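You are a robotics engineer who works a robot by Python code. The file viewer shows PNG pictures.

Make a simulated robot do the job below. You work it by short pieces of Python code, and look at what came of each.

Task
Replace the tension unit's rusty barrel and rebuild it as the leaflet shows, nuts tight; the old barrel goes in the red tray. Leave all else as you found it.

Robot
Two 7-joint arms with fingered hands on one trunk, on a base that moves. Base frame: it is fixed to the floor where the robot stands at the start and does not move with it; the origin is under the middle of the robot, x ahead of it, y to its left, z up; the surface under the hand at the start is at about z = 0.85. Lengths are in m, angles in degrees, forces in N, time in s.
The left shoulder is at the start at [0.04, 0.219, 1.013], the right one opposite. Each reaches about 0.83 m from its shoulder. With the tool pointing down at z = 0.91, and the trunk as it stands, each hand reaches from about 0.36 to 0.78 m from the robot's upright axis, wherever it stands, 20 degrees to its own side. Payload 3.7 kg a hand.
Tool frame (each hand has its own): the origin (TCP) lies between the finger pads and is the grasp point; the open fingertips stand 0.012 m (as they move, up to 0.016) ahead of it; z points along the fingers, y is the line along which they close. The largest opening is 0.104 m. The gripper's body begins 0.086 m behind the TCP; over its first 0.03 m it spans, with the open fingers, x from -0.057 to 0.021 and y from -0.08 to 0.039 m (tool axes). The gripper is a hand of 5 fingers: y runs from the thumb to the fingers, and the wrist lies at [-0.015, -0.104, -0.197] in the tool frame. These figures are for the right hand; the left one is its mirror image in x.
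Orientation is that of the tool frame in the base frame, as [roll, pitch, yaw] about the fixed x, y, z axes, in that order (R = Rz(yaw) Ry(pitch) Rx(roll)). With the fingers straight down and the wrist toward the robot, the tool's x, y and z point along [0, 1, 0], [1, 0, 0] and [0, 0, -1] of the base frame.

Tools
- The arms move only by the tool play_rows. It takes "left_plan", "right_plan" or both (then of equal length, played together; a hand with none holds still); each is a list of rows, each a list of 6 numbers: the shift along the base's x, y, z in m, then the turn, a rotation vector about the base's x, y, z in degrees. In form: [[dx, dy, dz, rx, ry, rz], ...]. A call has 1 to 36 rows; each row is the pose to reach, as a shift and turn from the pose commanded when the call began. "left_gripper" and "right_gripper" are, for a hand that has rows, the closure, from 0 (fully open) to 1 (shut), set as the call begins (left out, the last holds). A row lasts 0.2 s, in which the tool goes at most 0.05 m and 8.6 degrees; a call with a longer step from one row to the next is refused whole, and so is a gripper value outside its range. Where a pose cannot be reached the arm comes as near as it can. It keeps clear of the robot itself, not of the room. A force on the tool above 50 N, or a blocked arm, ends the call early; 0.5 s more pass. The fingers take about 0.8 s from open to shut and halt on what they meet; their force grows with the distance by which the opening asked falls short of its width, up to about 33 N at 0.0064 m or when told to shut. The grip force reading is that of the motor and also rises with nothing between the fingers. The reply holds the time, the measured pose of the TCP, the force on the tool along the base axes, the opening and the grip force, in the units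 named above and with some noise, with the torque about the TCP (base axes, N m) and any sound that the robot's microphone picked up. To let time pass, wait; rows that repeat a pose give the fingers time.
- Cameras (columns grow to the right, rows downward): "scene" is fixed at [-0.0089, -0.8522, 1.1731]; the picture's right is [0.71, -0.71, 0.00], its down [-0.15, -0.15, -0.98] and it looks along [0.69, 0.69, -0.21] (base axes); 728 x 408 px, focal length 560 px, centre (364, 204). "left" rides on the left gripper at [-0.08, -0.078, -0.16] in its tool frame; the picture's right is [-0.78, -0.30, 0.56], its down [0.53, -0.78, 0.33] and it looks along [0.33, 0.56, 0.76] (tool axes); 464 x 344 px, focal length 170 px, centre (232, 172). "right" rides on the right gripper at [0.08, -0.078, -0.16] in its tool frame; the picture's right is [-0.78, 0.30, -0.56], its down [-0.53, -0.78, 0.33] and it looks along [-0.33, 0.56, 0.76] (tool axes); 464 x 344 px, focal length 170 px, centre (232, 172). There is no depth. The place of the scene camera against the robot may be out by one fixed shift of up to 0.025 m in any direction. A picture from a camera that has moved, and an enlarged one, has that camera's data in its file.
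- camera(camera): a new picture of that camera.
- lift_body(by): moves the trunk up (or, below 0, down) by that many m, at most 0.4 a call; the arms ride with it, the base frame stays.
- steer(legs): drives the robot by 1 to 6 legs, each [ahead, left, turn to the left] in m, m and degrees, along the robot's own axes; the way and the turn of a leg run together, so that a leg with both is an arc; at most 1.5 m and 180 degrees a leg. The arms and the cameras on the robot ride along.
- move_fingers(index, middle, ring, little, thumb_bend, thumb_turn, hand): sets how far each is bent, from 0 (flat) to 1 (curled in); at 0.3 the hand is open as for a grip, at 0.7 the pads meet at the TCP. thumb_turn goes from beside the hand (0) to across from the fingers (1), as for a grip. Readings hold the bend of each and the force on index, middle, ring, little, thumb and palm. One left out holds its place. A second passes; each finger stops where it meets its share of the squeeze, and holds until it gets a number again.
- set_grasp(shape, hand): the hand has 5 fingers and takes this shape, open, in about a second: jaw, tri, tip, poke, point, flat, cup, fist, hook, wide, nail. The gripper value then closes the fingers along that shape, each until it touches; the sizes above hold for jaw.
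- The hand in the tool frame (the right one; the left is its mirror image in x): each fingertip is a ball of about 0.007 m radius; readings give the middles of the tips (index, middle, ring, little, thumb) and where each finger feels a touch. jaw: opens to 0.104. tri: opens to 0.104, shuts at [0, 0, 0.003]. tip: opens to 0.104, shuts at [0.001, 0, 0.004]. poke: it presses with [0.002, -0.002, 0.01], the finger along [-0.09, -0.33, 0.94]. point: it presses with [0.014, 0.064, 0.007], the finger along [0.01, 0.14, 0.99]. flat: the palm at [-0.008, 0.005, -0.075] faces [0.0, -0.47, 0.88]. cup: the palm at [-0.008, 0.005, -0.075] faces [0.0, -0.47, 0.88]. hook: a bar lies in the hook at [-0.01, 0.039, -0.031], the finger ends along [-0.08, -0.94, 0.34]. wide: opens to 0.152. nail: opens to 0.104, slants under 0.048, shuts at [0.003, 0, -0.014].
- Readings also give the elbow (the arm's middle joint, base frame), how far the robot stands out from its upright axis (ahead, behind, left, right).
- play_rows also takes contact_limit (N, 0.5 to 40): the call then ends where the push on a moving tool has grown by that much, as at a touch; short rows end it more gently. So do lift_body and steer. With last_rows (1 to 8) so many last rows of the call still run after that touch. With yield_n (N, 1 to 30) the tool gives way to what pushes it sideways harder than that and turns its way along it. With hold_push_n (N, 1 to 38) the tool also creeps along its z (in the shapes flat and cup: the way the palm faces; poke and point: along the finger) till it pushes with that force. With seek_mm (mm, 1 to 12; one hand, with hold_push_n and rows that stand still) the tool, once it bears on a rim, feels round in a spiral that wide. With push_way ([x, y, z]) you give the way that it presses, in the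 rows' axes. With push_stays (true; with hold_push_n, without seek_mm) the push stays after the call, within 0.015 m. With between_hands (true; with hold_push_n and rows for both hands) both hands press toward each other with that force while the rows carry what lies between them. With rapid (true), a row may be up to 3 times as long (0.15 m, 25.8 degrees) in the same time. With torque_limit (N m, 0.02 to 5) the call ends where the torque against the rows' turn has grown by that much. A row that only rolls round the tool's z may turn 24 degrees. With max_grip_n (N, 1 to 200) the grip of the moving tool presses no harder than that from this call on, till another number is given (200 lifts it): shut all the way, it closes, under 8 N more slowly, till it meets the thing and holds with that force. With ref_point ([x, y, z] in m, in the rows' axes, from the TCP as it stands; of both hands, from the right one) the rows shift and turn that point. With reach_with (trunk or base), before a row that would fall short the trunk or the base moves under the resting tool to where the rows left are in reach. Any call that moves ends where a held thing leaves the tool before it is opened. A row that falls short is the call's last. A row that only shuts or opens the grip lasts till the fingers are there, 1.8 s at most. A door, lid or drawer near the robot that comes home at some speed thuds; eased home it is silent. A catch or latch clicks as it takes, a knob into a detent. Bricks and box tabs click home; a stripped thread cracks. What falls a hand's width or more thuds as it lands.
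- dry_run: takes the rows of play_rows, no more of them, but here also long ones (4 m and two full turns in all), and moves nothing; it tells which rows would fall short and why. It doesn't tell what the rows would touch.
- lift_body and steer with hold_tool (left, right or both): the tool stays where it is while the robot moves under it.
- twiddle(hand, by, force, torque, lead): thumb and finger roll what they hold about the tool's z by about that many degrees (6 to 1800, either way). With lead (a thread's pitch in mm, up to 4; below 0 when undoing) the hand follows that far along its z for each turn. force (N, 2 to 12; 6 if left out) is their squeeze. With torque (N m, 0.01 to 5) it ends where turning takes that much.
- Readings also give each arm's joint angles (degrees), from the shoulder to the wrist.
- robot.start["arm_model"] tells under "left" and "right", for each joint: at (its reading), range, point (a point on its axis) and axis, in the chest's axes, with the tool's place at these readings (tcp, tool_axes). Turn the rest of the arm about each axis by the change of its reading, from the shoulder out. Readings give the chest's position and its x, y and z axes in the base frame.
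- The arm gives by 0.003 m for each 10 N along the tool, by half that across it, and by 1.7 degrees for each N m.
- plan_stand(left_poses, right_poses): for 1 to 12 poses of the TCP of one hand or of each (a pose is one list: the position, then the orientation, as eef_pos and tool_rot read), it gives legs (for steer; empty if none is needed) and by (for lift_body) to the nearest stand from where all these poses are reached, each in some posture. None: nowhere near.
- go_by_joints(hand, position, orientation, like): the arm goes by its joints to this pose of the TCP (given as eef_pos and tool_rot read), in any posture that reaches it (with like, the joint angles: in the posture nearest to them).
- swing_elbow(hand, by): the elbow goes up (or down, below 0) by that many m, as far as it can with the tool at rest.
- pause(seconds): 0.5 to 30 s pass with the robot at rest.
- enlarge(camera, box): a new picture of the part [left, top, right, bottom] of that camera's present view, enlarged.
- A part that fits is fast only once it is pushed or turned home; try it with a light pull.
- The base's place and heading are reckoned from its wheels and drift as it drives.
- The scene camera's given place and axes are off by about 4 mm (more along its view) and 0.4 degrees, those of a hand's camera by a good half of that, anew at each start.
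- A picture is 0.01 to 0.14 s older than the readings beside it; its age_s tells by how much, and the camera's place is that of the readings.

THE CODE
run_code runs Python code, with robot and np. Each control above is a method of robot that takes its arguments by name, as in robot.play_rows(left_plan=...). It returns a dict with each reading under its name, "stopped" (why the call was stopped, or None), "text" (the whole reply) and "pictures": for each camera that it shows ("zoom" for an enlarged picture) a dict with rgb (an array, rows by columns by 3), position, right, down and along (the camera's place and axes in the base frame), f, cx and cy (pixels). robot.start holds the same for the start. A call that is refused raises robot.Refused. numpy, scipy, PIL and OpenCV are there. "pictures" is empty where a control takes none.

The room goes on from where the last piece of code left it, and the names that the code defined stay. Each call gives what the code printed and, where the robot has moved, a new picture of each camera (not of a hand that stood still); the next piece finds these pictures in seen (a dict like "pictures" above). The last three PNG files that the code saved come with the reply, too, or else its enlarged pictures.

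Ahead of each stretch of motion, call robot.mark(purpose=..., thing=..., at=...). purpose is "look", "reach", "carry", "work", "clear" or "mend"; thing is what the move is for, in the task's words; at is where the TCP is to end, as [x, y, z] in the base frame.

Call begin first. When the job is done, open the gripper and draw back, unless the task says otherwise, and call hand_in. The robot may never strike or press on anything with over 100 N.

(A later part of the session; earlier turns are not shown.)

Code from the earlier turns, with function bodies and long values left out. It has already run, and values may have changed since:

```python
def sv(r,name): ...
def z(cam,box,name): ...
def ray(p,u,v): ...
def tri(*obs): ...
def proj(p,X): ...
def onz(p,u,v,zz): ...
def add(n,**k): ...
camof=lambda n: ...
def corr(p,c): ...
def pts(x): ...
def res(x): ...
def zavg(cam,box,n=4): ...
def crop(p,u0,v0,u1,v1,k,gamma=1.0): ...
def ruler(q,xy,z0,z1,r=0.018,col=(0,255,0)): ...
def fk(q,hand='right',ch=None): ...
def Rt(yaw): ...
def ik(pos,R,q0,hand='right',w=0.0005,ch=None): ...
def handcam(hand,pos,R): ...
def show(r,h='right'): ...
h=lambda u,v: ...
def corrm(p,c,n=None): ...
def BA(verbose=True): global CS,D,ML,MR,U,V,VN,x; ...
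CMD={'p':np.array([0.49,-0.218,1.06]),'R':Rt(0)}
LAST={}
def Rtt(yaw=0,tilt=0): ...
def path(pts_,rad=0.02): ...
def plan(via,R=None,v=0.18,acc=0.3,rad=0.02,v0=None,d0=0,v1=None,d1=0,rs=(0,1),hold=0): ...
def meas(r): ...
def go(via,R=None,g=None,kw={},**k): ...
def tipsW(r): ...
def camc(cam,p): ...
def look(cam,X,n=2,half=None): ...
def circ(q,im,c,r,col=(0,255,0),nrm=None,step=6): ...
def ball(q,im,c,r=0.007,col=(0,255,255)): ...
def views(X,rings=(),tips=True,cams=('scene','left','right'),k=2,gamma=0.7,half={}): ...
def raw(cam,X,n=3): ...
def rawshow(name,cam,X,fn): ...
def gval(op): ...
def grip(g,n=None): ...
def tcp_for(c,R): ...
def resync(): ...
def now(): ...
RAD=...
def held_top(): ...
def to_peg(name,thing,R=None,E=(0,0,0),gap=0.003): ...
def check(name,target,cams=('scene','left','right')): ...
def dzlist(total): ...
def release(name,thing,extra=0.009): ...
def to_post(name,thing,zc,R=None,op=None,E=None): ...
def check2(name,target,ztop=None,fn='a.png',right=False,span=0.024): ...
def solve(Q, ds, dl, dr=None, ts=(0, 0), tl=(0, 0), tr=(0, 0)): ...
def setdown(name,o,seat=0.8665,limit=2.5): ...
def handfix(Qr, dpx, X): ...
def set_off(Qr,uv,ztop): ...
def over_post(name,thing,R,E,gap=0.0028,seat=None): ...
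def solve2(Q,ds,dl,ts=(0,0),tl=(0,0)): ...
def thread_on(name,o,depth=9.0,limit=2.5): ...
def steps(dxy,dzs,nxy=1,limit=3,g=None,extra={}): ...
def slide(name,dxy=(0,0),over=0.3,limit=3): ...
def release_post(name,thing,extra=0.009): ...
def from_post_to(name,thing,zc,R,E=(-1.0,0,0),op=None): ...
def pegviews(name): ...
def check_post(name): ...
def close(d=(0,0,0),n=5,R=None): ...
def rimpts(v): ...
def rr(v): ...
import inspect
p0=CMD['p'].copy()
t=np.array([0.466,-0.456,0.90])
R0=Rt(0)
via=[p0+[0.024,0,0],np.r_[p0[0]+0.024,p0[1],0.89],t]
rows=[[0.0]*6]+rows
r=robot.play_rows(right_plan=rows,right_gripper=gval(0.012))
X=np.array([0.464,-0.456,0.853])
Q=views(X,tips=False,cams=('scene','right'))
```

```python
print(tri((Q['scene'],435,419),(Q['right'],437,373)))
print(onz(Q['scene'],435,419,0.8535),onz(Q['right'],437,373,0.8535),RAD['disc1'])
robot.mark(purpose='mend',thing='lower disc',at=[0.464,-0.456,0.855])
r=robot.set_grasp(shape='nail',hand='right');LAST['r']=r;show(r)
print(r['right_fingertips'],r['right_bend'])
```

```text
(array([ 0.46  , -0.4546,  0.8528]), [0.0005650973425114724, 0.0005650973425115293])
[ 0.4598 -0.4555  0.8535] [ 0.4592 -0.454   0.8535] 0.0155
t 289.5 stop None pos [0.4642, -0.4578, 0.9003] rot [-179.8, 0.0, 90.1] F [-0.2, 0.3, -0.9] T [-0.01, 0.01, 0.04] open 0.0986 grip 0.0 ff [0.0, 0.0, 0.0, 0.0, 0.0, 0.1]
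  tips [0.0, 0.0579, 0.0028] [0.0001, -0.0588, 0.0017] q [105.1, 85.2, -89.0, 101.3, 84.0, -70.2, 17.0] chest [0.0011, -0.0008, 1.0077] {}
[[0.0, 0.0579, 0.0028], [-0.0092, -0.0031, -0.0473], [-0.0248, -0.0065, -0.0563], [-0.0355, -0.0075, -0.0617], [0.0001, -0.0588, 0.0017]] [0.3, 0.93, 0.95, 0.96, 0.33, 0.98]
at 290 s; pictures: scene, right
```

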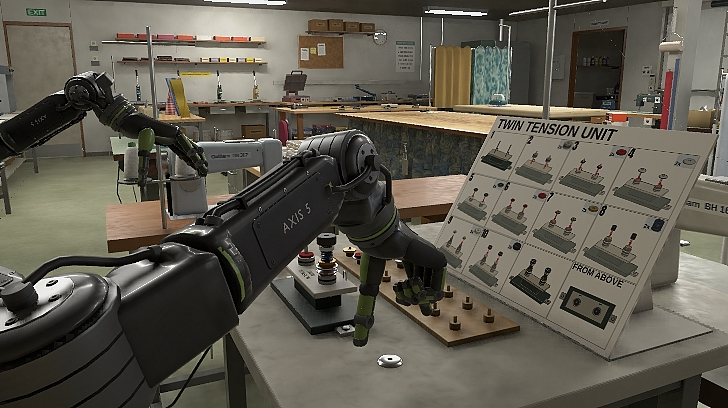

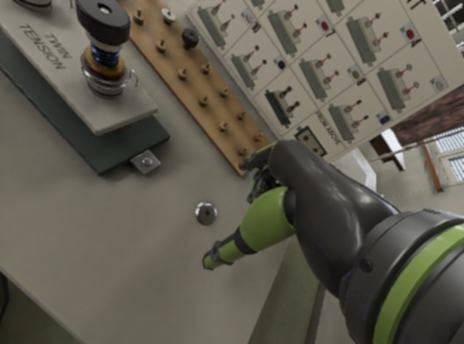

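```python
DS=np.array([0.4595,-0.4545,0.8535])
t=np.array([0.4608,-0.4545,0.868])
robot.mark(purpose='mend',thing='lower disc',at=t.tolist())
r=go([np.r_[t[:2],0.885],t],Rt(0),g=gval(0.041),v=0.05,rad=0.008,hold=1)
print(r['right_fingertips'],r['right_bend']);print(now())
Q=views(DS+[0,0,0.005],rings=[(DS,0.0035),(DS-[0,0,0.004],0.0155)],tips=True,cams=('scene','right'))
```

```text
t 291.0 stop None pos [0.4589, -0.4559, 0.8688] rot [-179.8, 0.0, 90.1] F [0.4, 0.6, 0.1] T [0.02, 0.0, -0.02] open 0.0469 grip 0.1 ff [0.0, 0.0, 0.1, 0.0, 0.0, 0.0]
  tips [0.0014, 0.0273, -0.0144] [0.0007, -0.0297, -0.0122] q [101.4, 87.5, -90.8, 104.1, 82.1, -65.1, 18.3] chest [0.001, -0.0008, 1.0077] {}
  rows 5 meas-cmd [-1.9 -1.4  0.8]
[[0.0014, 0.0273, -0.0144], [-0.0092, -0.0031, -0.0473], [-0.0248, -0.0065, -0.0563], [-0.0355, -0.0075, -0.0617], [0.0007, -0.0297, -0.0122]] [0.64, 0.93, 0.95, 0.96, 0.39, 1.0]
(array([ 0.4571, -0.4562,  0.8671]), array([[-0.0037,  1.    , -0.0023],
       [ 1.    ,  0.0037,  0.0041],
       [ 0.0041, -0.0022, -1.    ]]))
at 291 s; pictures: scene, right, a.png, b.png
```

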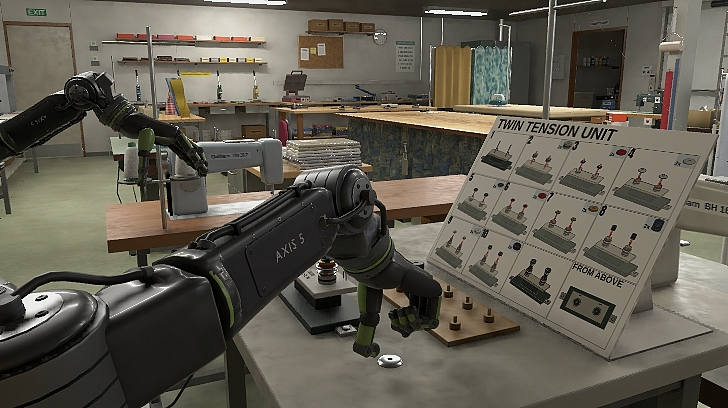

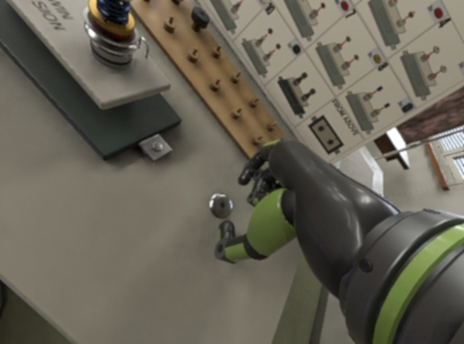

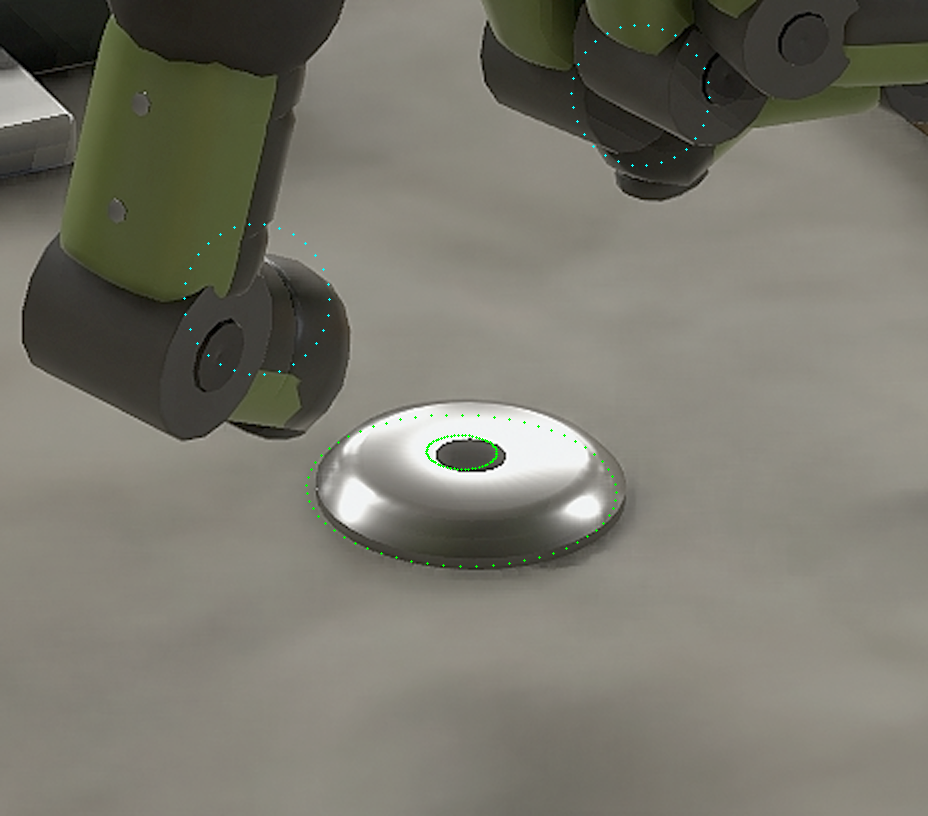

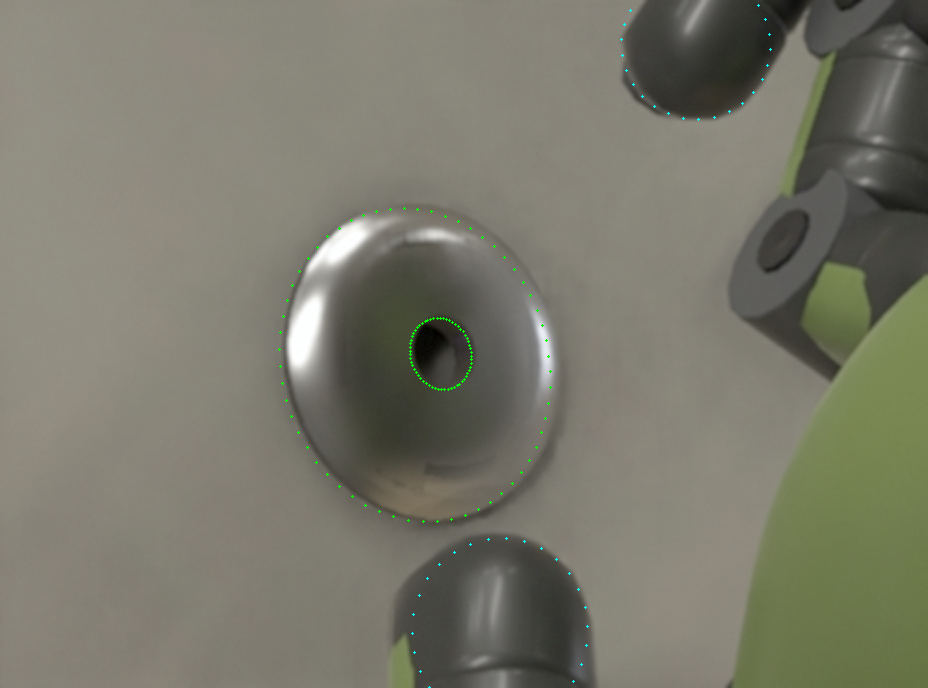

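```python
robot.mark(purpose='mend',thing='lower disc',at=[0.461,-0.455,0.849])
r=steps((2.5,0.3),[5,6,4],nxy=2,limit=None)
r=robot.play_rows(right_plan=[[0.0]*6]*5,hold_push_n=3);LAST['r']=r;show(r);print(r['text'][-400:])
print(now())
Q=views(DS+[0,0,0.003],rings=[(DS,0.0035),(DS-[0,0,0.004],0.0155)],tips=True,cams=('scene','right'))
```

```text
t 292.2 stop None pos [0.4632, -0.4572, 0.8519] rot [-179.8, 0.0, 90.1] F [-0.2, -0.9, -0.1] T [0.0, 0.0, 0.02] open 0.043 grip 0.1 ff [0.1, 0.1, 0.1, 0.1, 0.1, 0.0]
  tips [0.0009, 0.0284, -0.0143] [0.0003, -0.03, -0.0152] q [99.6, 87.4, -91.7, 104.0, 81.2, -62.5, 18.8] chest [0.0011, -0.0008, 1.0077] {}
  moved [  4.3  -1.3 -16.9] asked [  2.5   0.3 -15. ] None
t 293.6 stop None pos [0.4614, -0.4555, 0.8469] rot [-179.5, -0.1, 90.1] F [-0.4, -0.8, 0.1] T [-0.02, -0.03, 0.03] open 0.043 grip 0.0 ff [0.0, 0.0, 0.0, 0.1, 0.0, 0.0]
  tips [0.0009, 0.0284, -0.0143] [0.0003, -0.03, -0.0152] q [98.9, 87.5, -92.1, 104.1, 80.8, -61.5, 18.9] chest [0.0011, -0.0008, 1.0077] {}
98.9, 87.5, -92.1, 104.1, 80.8, -61.5, 18.9]
right_elbow: [0.0753, -0.5346, 1.0141]
right joints allow a turn about the tool's z of: [170.0, -160.0]
trunk travel left (down, up): [-0.244, 0.227]
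robot x, y, heading: [-0.0008, 0.0012, -0.2]
stands out: [0.577, 0.421, 0.545, 0.595]
chest position: [0.0011, -0.0008, 1.0077]
chest axes: [[1.0, 0.0, -0.0008], [0.0, 1.0, 0.0008], [0.0008, -0.0008, 1.0]]
(array([ 0.459 , -0.455 ,  0.8466]), array([[-0.0047,  1.    , -0.0046],
       [ 1.    ,  0.0047,  0.0012],
       [ 0.0012, -0.0046, -1.    ]]))
at 294 s; pictures: scene, right, a.png, b.png
```

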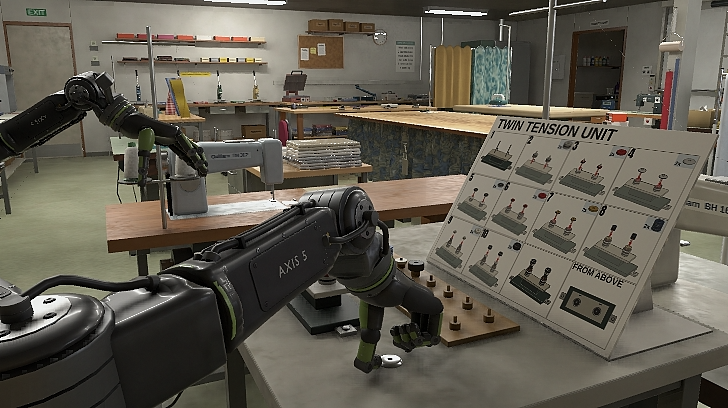

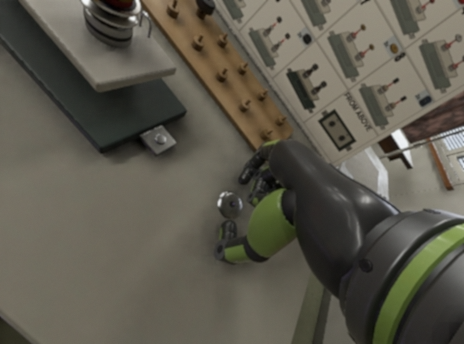

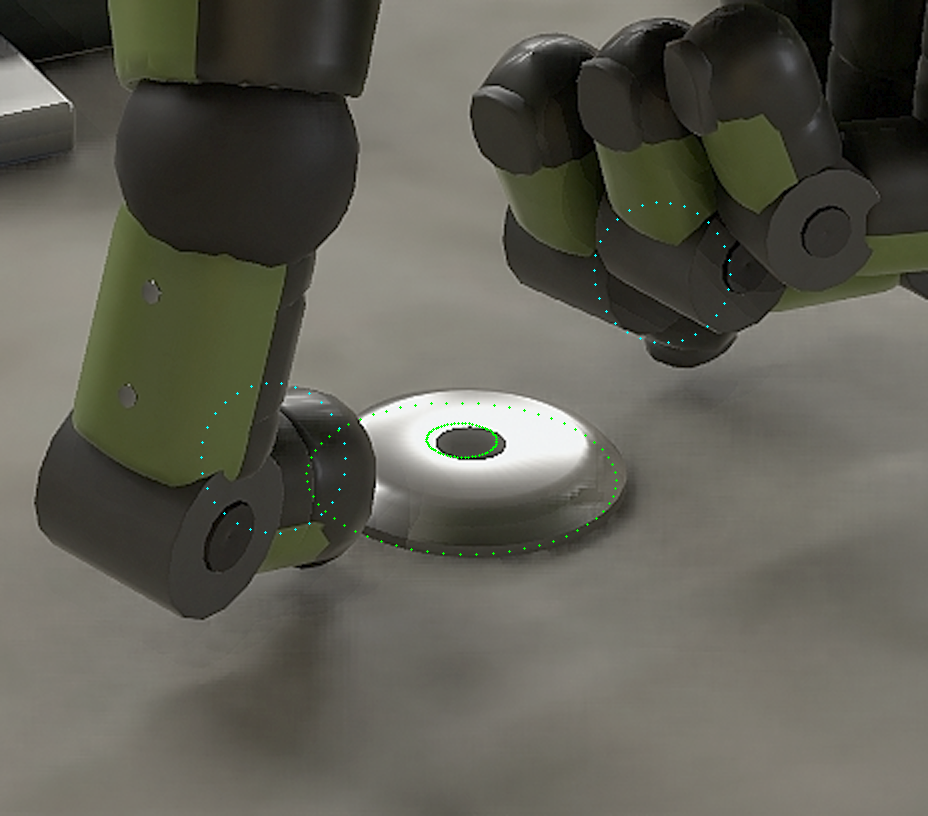

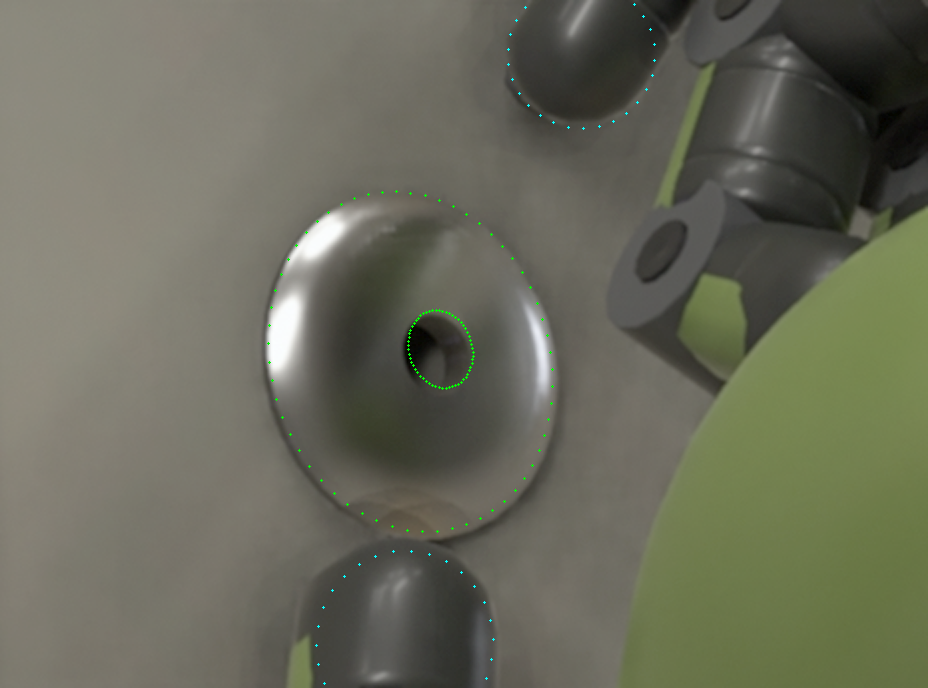

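```python
def anchor(q,uv,X):
    q=dict(q);o,d=ray(q,*uv);w=np.array(X)-o;q['position']=np.array(q['position'])+(w-d*(w@d)/(d@d));return q
qs=anchor(Q['scene'],(470,443),DS);qr=anchor(Q['right'],(437,353),DS)
th,e=tri((qs,305,478),(qr,397,637));print('thumb',(th-DS)*1000,e)
for z in (0.857,0.859,0.861):
    a=onz(qr,397,637,z);b=onz(qr,578,46,z);m=(a+b)/2
    print(z,'thumb',(a-DS)*1000,'index',(b-DS)*1000,'mid',(m-DS)*1000,'index in scene',proj(qs,b),proj(qs,b-[0,0,0.0085]),'thumb',proj(qs,a),proj(qs,a-[0,0,0.0085]))
```

```text
thumb [-26.2278  -1.7719   6.5447] [0.0003847970429415597, 0.00038479704294148255]
0.857 thumb [-25.56    -3.2108   3.5   ] index [34.6011 -1.8807  3.5   ] mid [ 4.5205 -2.5458  3.5   ] index in scene [709.2324 302.5783] [707.9881 378.2492] thumb [316.8745 511.3661] [316.6381 591.3733]
0.859 thumb [-26.2333  -2.0898   5.5   ] index [33.1198 -0.7776  5.5   ] mid [ 3.4433 -1.4337  5.5   ] index in scene [692.0352 285.9568] [690.8345 361.746 ] thumb [303.7708 490.9095] [303.5708 570.9881]
0.861 thumb [-26.9066  -0.9688   7.5   ] index [31.6386  0.3256  7.5   ] mid [ 2.366  -0.3216  7.5   ] index in scene [674.8038 269.3022] [673.6469 345.21  ] thumb [290.6624 470.4456] [290.4987 550.5955]
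at 294 s; pictures: none, as the robot has not moved
```

```python
robot.mark(purpose='mend',thing='lower disc',at=[0.458,-0.4545,0.843])
r=robot.play_rows(right_plan=[[-0.0027,0.001,0,0,0,0]]*7,hold_push_n=3);LAST['r']=r;show(r);print(r.get('right_mean force'))
print(now()[0])
Q=views(DS+[0,0,0.003],rings=[(DS,0.0035),(DS-[0,0,0.004],0.0155)],tips=True,cams=('scene','right'))
```

```text
t 295.3 stop None pos [0.4587, -0.4542, 0.8433] rot [-179.9, -0.1, 90.1] F [0.4, 0.8, 2.6] T [-0.01, -0.06, -0.03] open 0.0427 grip 0.0 ff [2.7, 0.0, 0.1, 0.0, 0.0, 0.0]
  tips [0.0009, 0.0284, -0.0143] [0.0015, -0.0294, -0.0152] q [98.4, 88.0, -92.2, 105.0, 80.3, -60.7, 19.5] chest [-0.0002, -0.0006, 1.0066] {'right_touch': [[0.0057, 0.0253, -0.0077], None, None, None, None]}
[0.04, -0.28, 1.5]
[ 0.4565 -0.4539  0.8429]
at 295 s; pictures: scene, right, a.png, b.png
```

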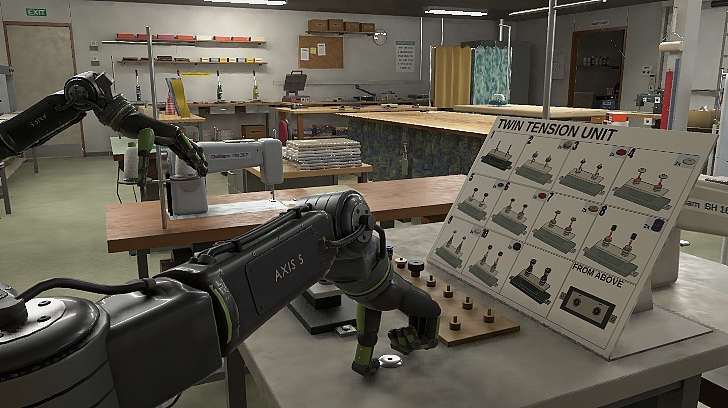

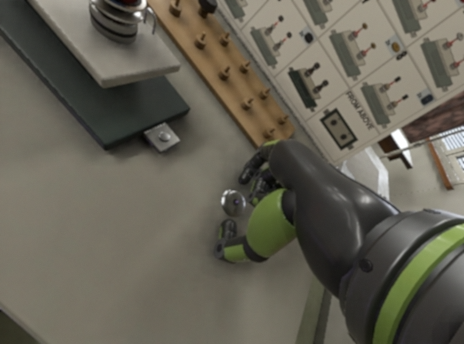

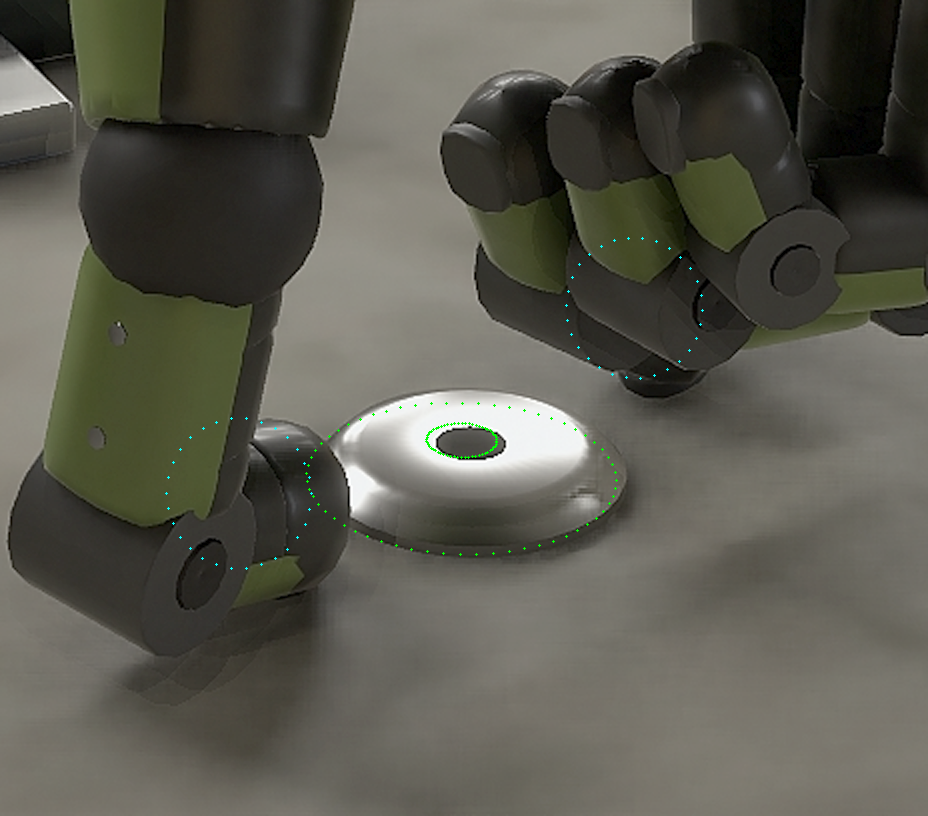

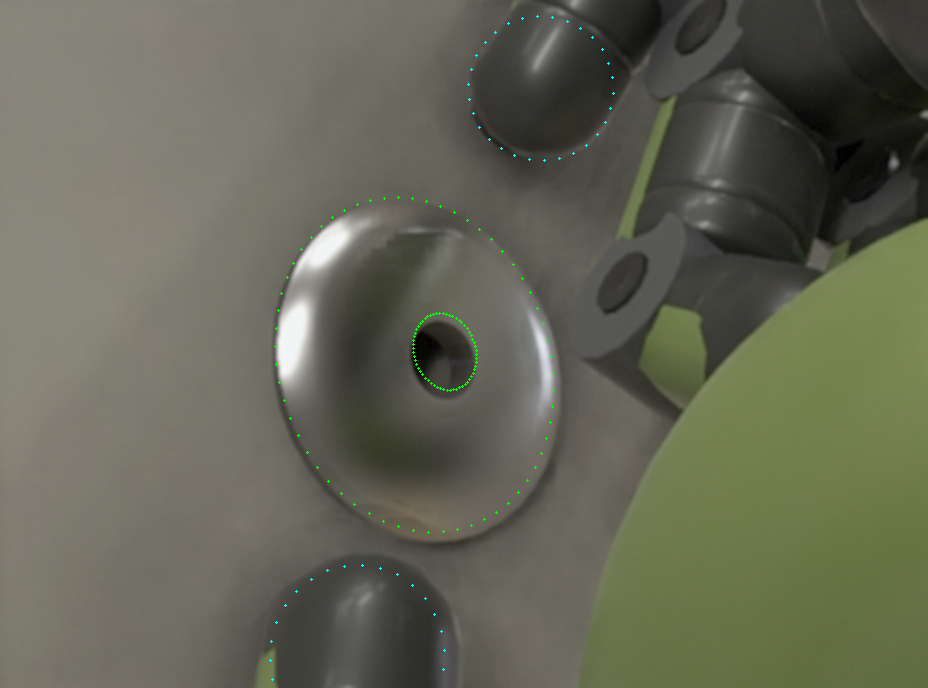

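```python
r=robot.play_rows(right_plan=[[0.0]*6]*5,right_gripper=1.0,max_grip_n=5,hold_push_n=3);LAST['r']=r;show(r);print(r.get('right_mean force'))
print(now()[0],r['right_fingertips'])
Q=views(DS+[0,0,0.003],rings=[(DS,0.0035),(DS-[0,0,0.004],0.0155)],tips=True,cams=('scene','right'))
```

```text
t 297.4 stop None pos [0.4584, -0.4543, 0.8436] rot [-179.7, 0.0, 90.1] F [-1.3, 1.0, 4.2] T [-0.01, 0.02, 0.0] open 0.0238 grip 4.9 ff [6.8, 0.0, 0.0, 0.0, 6.0, 0.0]
  tips [0.0029, 0.0125, -0.0152] [0.0018, -0.026, -0.0143] q [98.4, 88.0, -92.2, 105.0, 80.3, -60.9, 19.4] chest [-0.0004, -0.0003, 1.0066] {'right_touch': [[-0.0004, 0.008, -0.0091], None, None, None, [-0.0015, -0.0199, -0.0073]]}
[0.44, 0.02, 3.34]
[ 0.4574 -0.4548  0.8428] [[0.0029, 0.0125, -0.0152], [-0.0076, -0.0039, -0.0514], [-0.0249, -0.0069, -0.0601], [-0.0361, -0.0077, -0.0661], [0.0018, -0.026, -0.0143]]
at 297 s; pictures: scene, right, a.png, b.png
```

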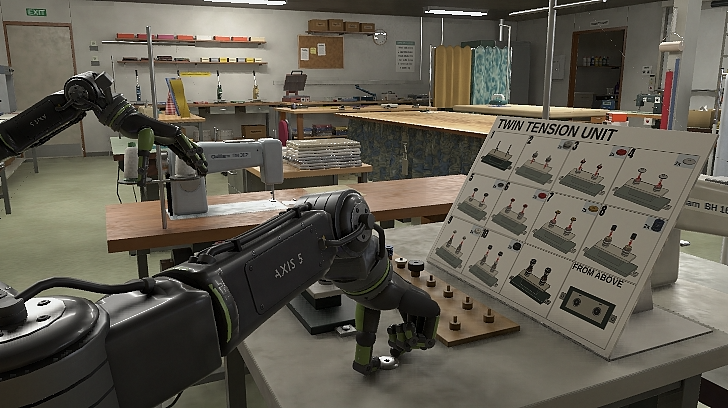

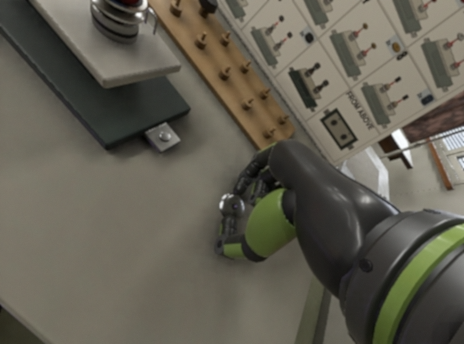

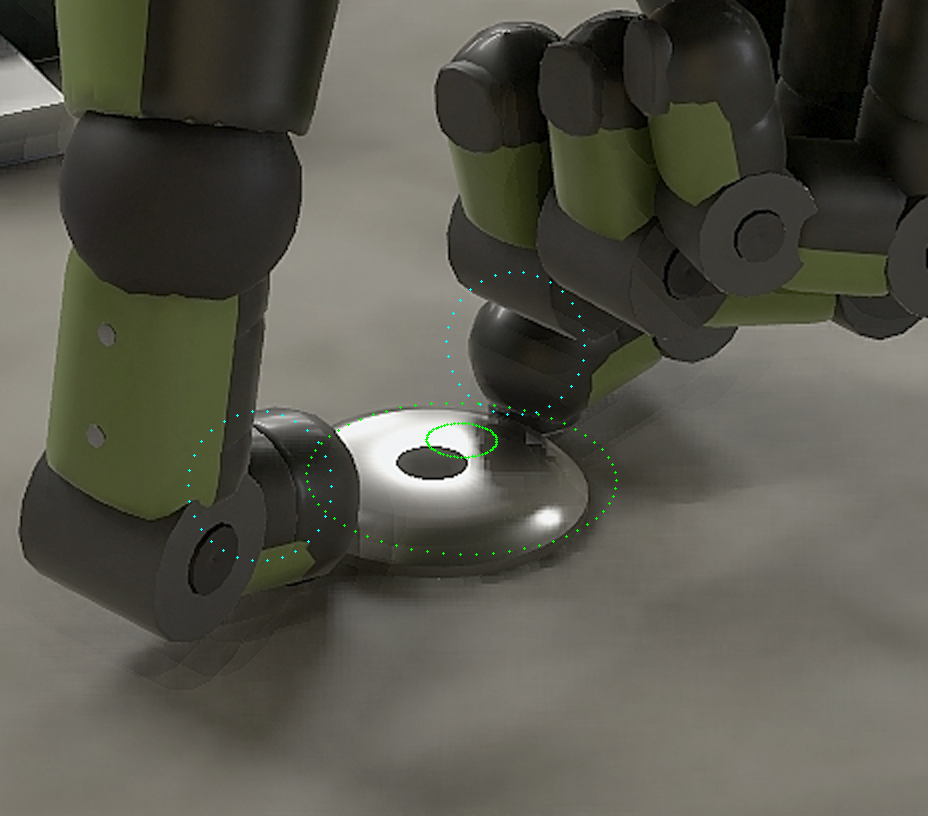

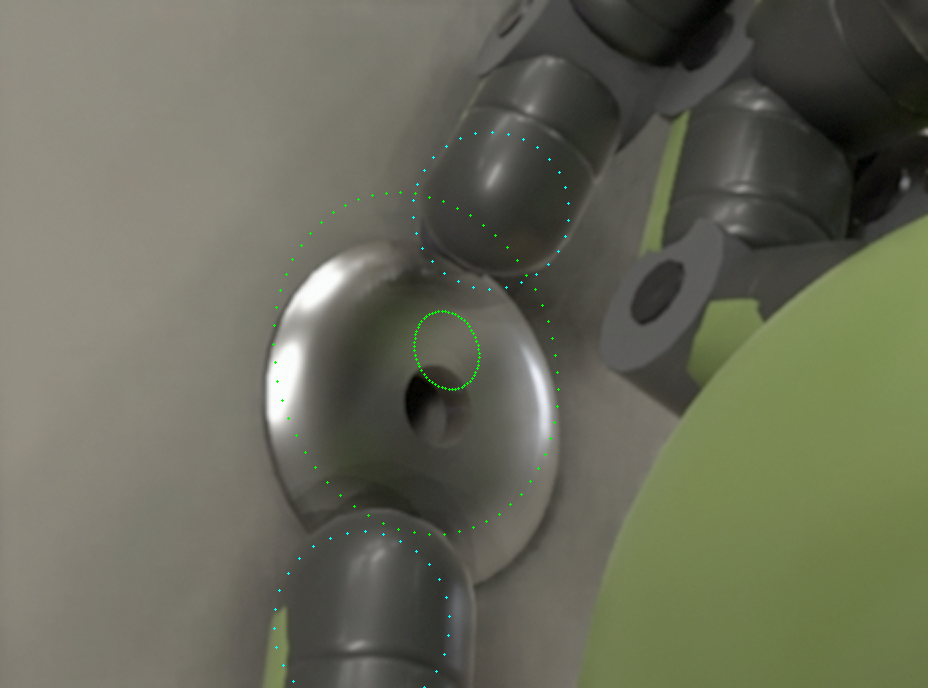

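```python
set_off(Q['right'],(438,406),0.8535)
resync();CMD['R']=Rt(0)
robot.mark(purpose='carry',thing='lower disc',at=[0.458,-0.4545,0.875])
r=steps((0,0),[-3,-6,-8,-8,-6],limit=None)
print(now()[0],r['right_fingertips'])
c=held_top()
Q=views(c,rings=[(c,0.0035),(c-[0,0,0.004],0.0155)],tips=False,cams=('scene','right'))
```

```text
part top in tool [ -0.5611  -3.1025 -10.6629]
t 298.6 stop stopped in row 4 (right hand): the held thing left the tool; the commanded pose is now the measured one pos [0.4594, -0.4553, 0.8494] rot [-179.7, 0.0, 90.0] F [0.6, 0.1, 0.7] T [-0.05, -0.02, 0.02] open 0.0065 grip 0.1 ff [0.0, 0.0, 0.0, 0.0, 0.0, 0.0]
  tips [0.0043, 0.0044, -0.0127] [0.0014, -0.0168, -0.015] q [98.6, 87.8, -91.2, 104.7, 80.8, -62.1, 19.1] chest [0.0002, -0.0008, 1.0066] {}
  moved [ 1.  -1.   5.8] asked [ 0.  0. 31.] None
[ 0.4569 -0.4548  0.8492] [[0.0043, 0.0044, -0.0127], [-0.0083, -0.0032, -0.0471], [-0.0248, -0.0068, -0.0544], [-0.0359, -0.0077, -0.0621], [0.0014, -0.0168, -0.015]]
at 299 s; pictures: scene, right, a.png, b.png
```

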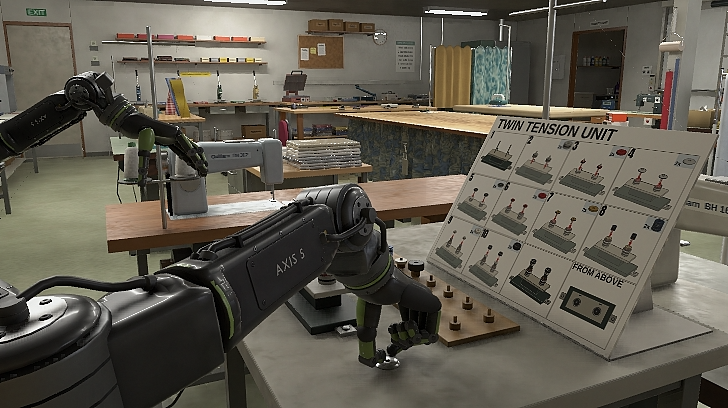

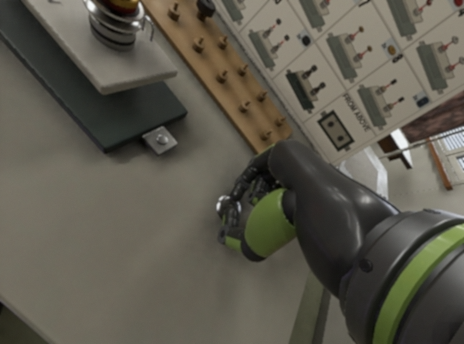

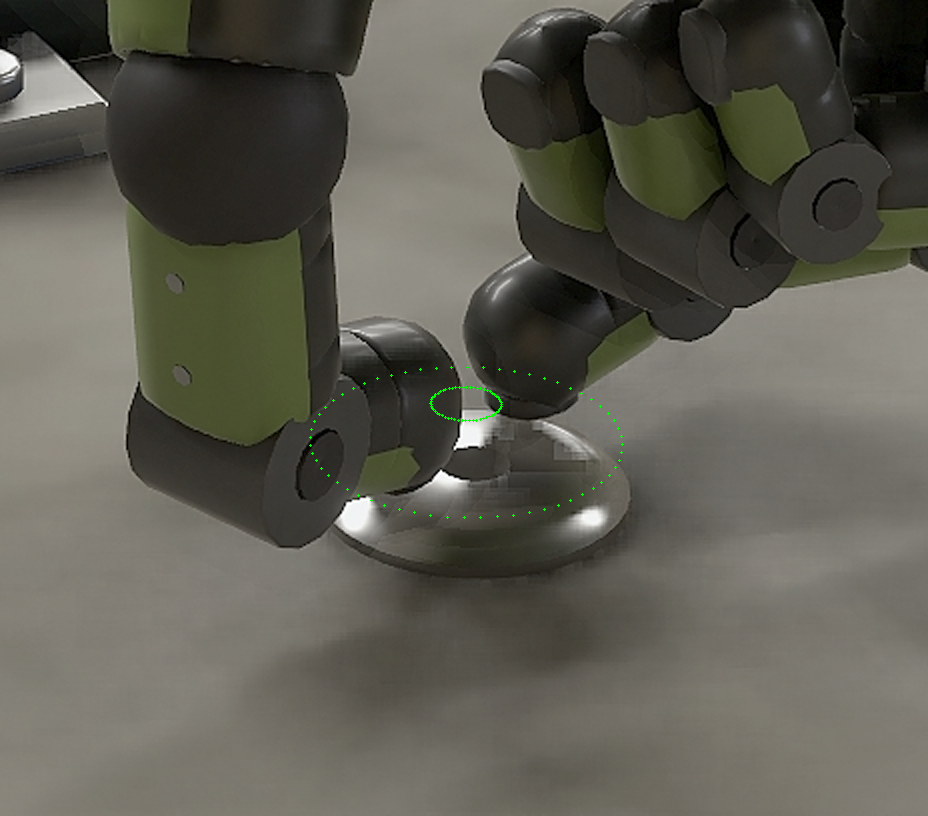

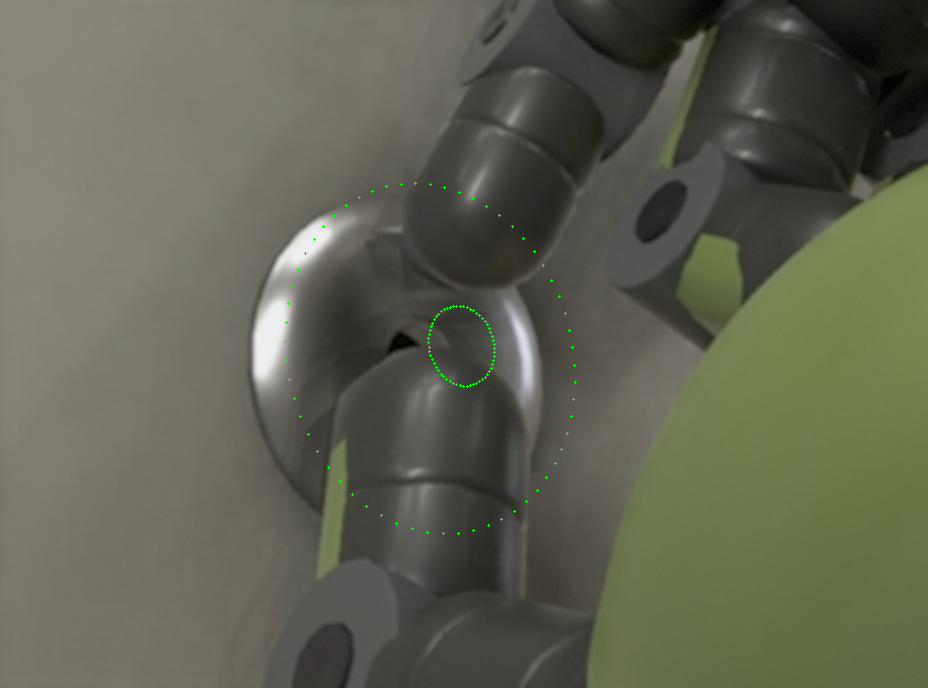

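```python
ds=onz(Q['scene'],474,463,0.8535);print(ds)
DS=ds+[-0.0003,0.001,0]
robot.mark(purpose='mend',thing='lower disc',at=[float(DS[0]),float(DS[1])-0.002,0.843])
p_=(meas(LAST['r'])[0]+now()[0])/2;print('hand',p_,'disc',DS)
# want: tips' middle (tool x +0.002, y -0.001) over the disc
d=np.r_[DS[0]-0.0008-p_[0],DS[1]-0.002-p_[1],0.002];print(d*1000)
rows=[list(d*f)+[0,0,0] for f in (0.4,0.8,1,1)]
r=robot.play_rows(right_plan=rows,right_gripper=gval(0.028));LAST['r']=r;show(r);resync();CMD['R']=Rt(0)
print(now()[0],r['right_fingertips'])
Q=views(DS+[0,0,0.003],rings=[(DS,0.0035),(DS-[0,0,0.004],0.0155)],tips=True,cams=('scene','right'))
```

```text
[ 0.4544 -0.4559  0.8535]
hand [ 0.4581 -0.455   0.8493] disc [ 0.4541 -0.4549  0.8535]
[-4.8199 -1.8696  2.    ]
t 299.6 stop None pos [0.4549, -0.4554, 0.8517] rot [-179.8, 0.0, 90.1] F [0.0, 0.6, 0.0] T [0.01, -0.03, -0.05] open 0.0284 grip 0.1 ff [0.0, 0.1, 0.0, 0.0, 0.1, 0.0]
  tips [0.0011, 0.0223, -0.0131] [0.0018, -0.0217, -0.0148] q [98.8, 88.6, -90.8, 105.3, 81.1, -62.5, 18.8] chest [0.0001, -0.0007, 1.0066] {}
[ 0.4535 -0.4558  0.852 ] [[0.0011, 0.0223, -0.0131], [-0.0081, -0.0031, -0.0467], [-0.0248, -0.0068, -0.0544], [-0.0359, -0.0077, -0.0621], [0.0018, -0.0217, -0.0148]]
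at 300 s; pictures: scene, right, a.png, b.png
```

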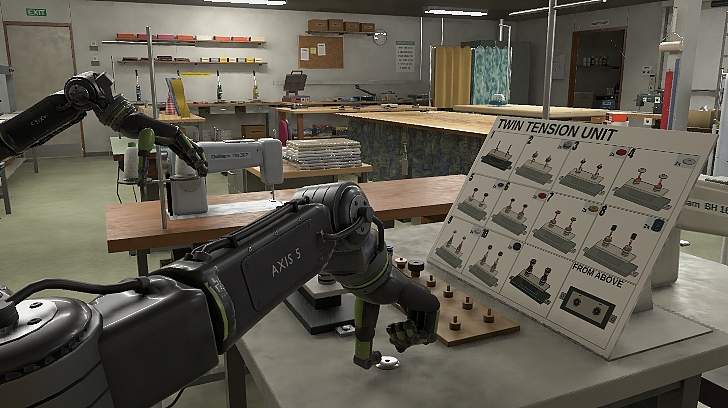

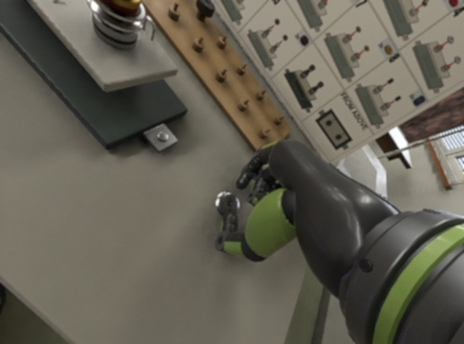

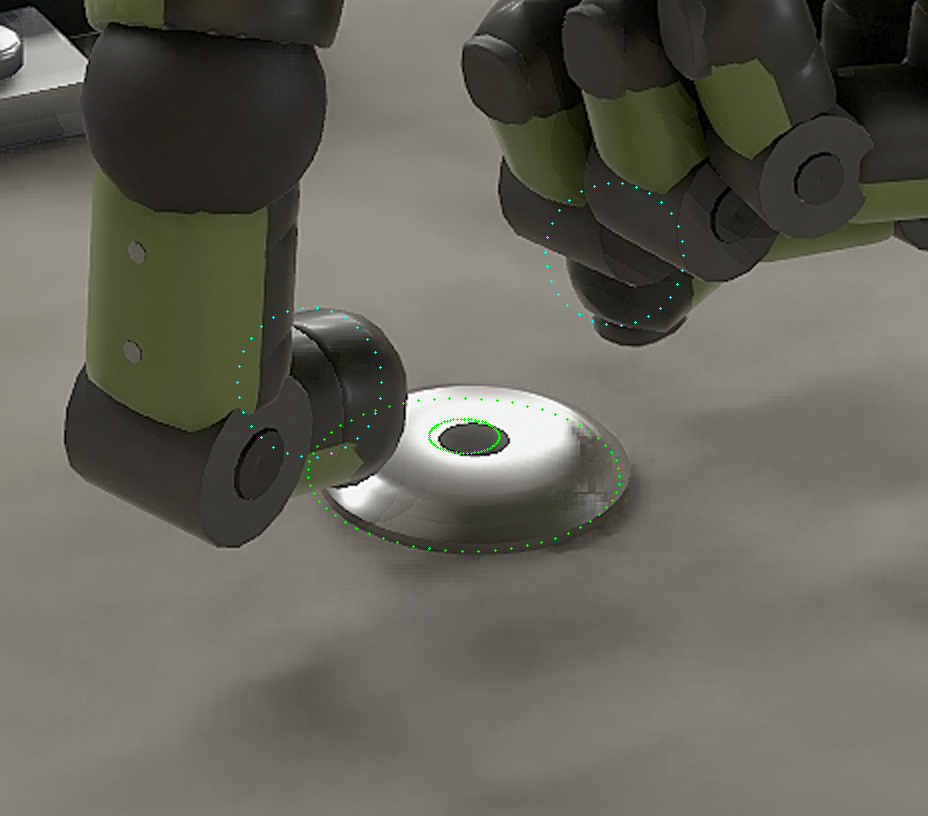

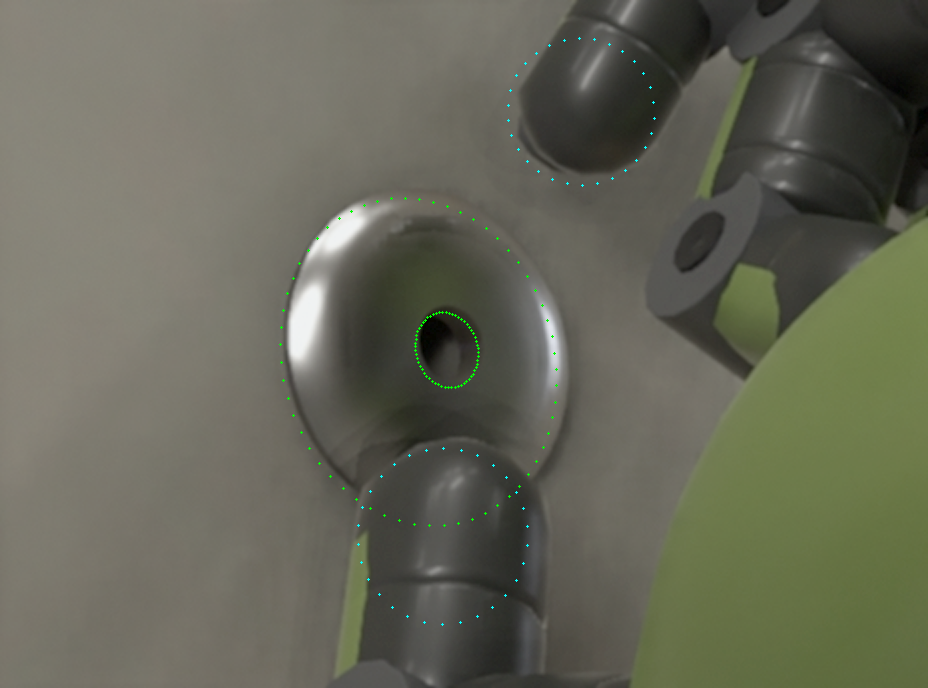

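```python
qs=anchor(Q['scene'],(474,439),DS);qr=anchor(Q['right'],(451,345),DS)
th,e=tri((qs,333,385),(qr,454,529));print('thumb',(th-DS)*1000,e)
ix,e=tri((qs,632,270),(qr,592,100));print('index',(ix-DS)*1000,e)
print('mid',((th+ix)/2-DS)*1000)
ixn,e=tri((qs,640,338),(qr,548,150));print('index nail',(ixn-DS)*1000,e)
```

```text
thumb [-20.1999   0.4375  12.9753] [0.00029619330975558873, 0.00029619330975558575]
index [24.2682 -0.0298 10.1205] [0.0006729038483549494, 0.0006729038483550918]
mid [ 2.0342  0.2039 11.5479]
index nail [22.514  -1.7232  3.0005] [0.00042859662054292954, 0.00042859662054284085]
at 300 s; pictures: none, as the robot has not moved
```

```python
robot.mark(purpose='mend',thing='lower disc',at=[0.452,-0.456,0.843])
# rotation about tool x (world +y): + lowers the index (+x) side
rows=[[-0.0024,-0.0003,-0.001,0,-0.5,0],[-0.0024,-0.0003,-0.004,0,-0.8,0],[-0.0024,-0.0003,-0.006,0,-0.8,0]]
r=robot.play_rows(right_plan=rows);LAST['r']=r;show(r)
r=robot.play_rows(right_plan=[[0.0]*6]*6,hold_push_n=4);LAST['r']=r;show(r);print(r.get('right_mean force'))
print(now()[0],r['right_fingertips'])
Q=views(DS+[0,0,0.003],rings=[(DS,0.0035),(DS-[0,0,0.004],0.0155)],tips=False,cams=('scene','right'))
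```

```text
t 300.5 stop None pos [0.4524, -0.4562, 0.8461] rot [179.7, -0.1, 90.1] F [0.6, -0.7, -0.6] T [-0.03, -0.03, 0.02] open 0.0284 grip 0.2 ff [0.1, 0.0, 0.0, 0.1, 0.0, 0.0]
  tips [0.0011, 0.0223, -0.0131] [0.0018, -0.0217, -0.0148] q [98.0, 89.6, -91.2, 106.3, 80.5, -60.8, 19.0] chest [0.0001, -0.0007, 1.0066] {}
t 301.9 stop None pos [0.4521, -0.4565, 0.8428] rot [179.5, -0.1, 90.1] F [0.8, -0.3, 2.9] T [0.0, 0.02, 0.0] open 0.0309 grip 0.0 ff [1.6, 0.1, 0.1, 0.0, 1.4, 0.0]
  tips [0.0019, 0.0222, -0.0137] [0.0021, -0.0235, -0.0148] q [97.5, 89.8, -91.4, 106.4, 80.2, -59.9, 19.1] chest [-0.0001, -0.0004, 1.0066] {'right_touch': [[0.0064, 0.0178, -0.0072], None, None, None, [0.0003, -0.0247, -0.0072]]}
[0.27, -0.1, 2.28]
[ 0.4504 -0.4562  0.8432] [[0.0019, 0.0222, -0.0137], [-0.0081, -0.0031, -0.0467], [-0.0248, -0.0068, -0.0544], [-0.0359, -0.0077, -0.0621], [0.0021, -0.0235, -0.0148]]
at 302 s; pictures: scene, right, a.png, b.png
```

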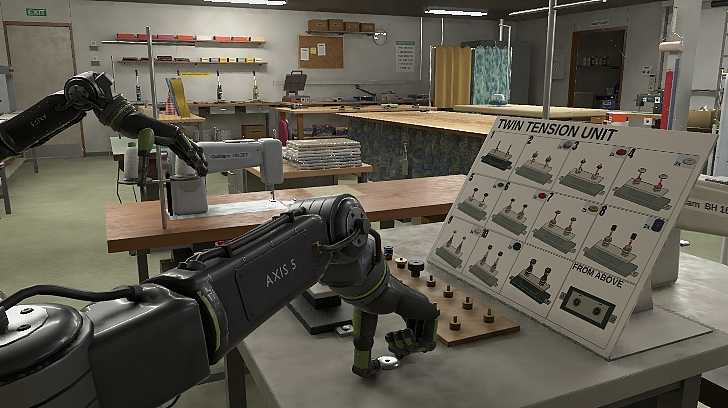

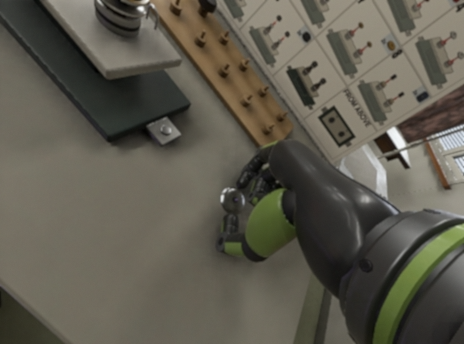

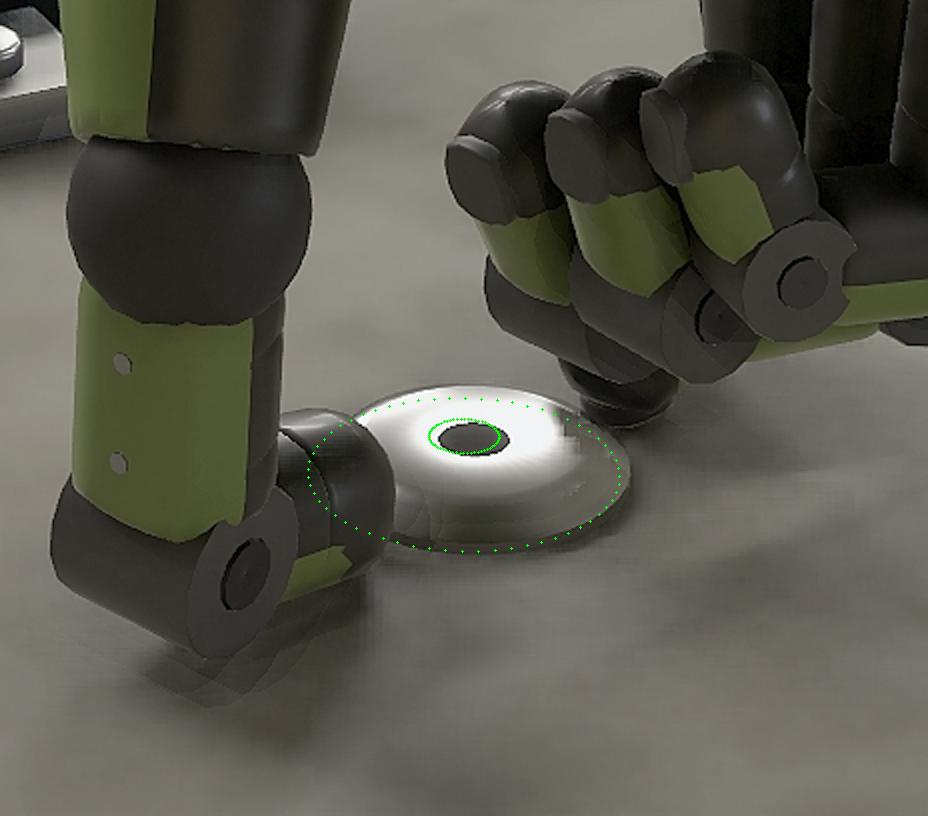

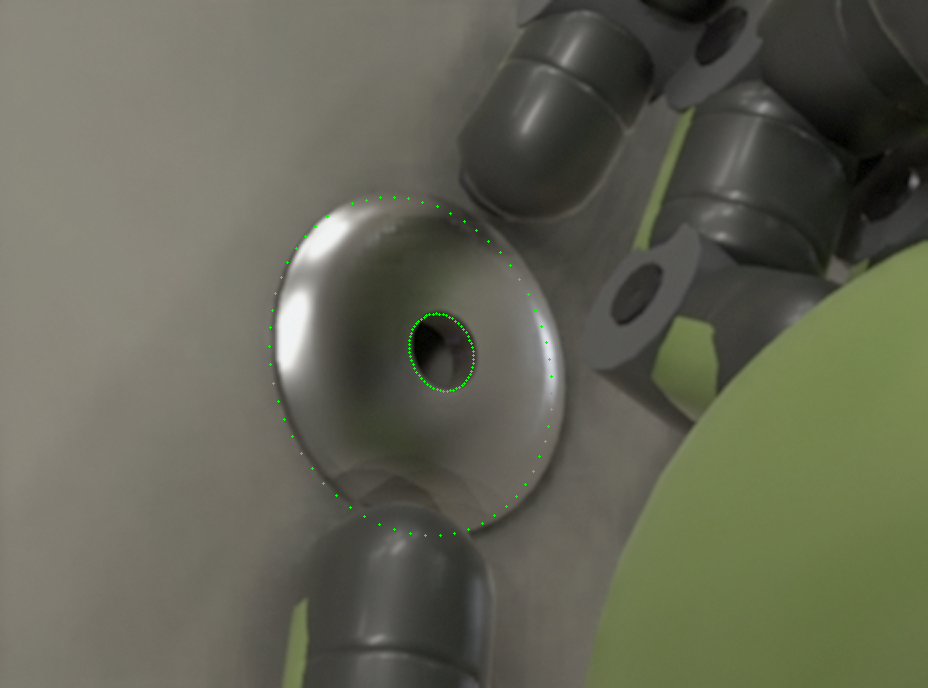

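```python
r=robot.play_rows(right_plan=[[0.0]*6]*4,right_gripper=1.0,max_grip_n=7,hold_push_n=4);LAST['r']=r;show(r);print(r.get('right_mean force'))
print(now()[0],r['right_fingertips'])
Q=views(DS+[0,0,0.003],rings=[(DS,0.0035),(DS-[0,0,0.004],0.0155)],tips=False,cams=('scene','right'))
```

```text
t 303.2 stop None pos [0.4516, -0.4568, 0.8426] rot [179.5, -0.1, 90.0] F [0.4, -1.0, 4.8] T [0.0, 0.01, 0.0] open 0.0255 grip 6.9 ff [6.8, 0.0, 0.0, 0.0, 6.2, 0.1]
  tips [0.0033, 0.0194, -0.014] [0.0019, -0.0194, -0.0153] q [97.5, 89.8, -91.4, 106.4, 80.2, -60.0, 19.2] chest [-0.0004, -0.0004, 1.0066] {'right_touch': [[0.0009, 0.015, -0.0081], None, None, None, [0.0005, -0.0156, -0.0078]]}
[-0.09, -0.12, 3.59]
[ 0.4499 -0.4565  0.8431] [[0.0033, 0.0194, -0.014], [-0.0079, -0.0024, -0.0534], [-0.0243, -0.0075, -0.0602], [-0.0362, -0.008, -0.0662], [0.0019, -0.0194, -0.0153]]
at 303 s; pictures: scene, right, a.png, b.png
```

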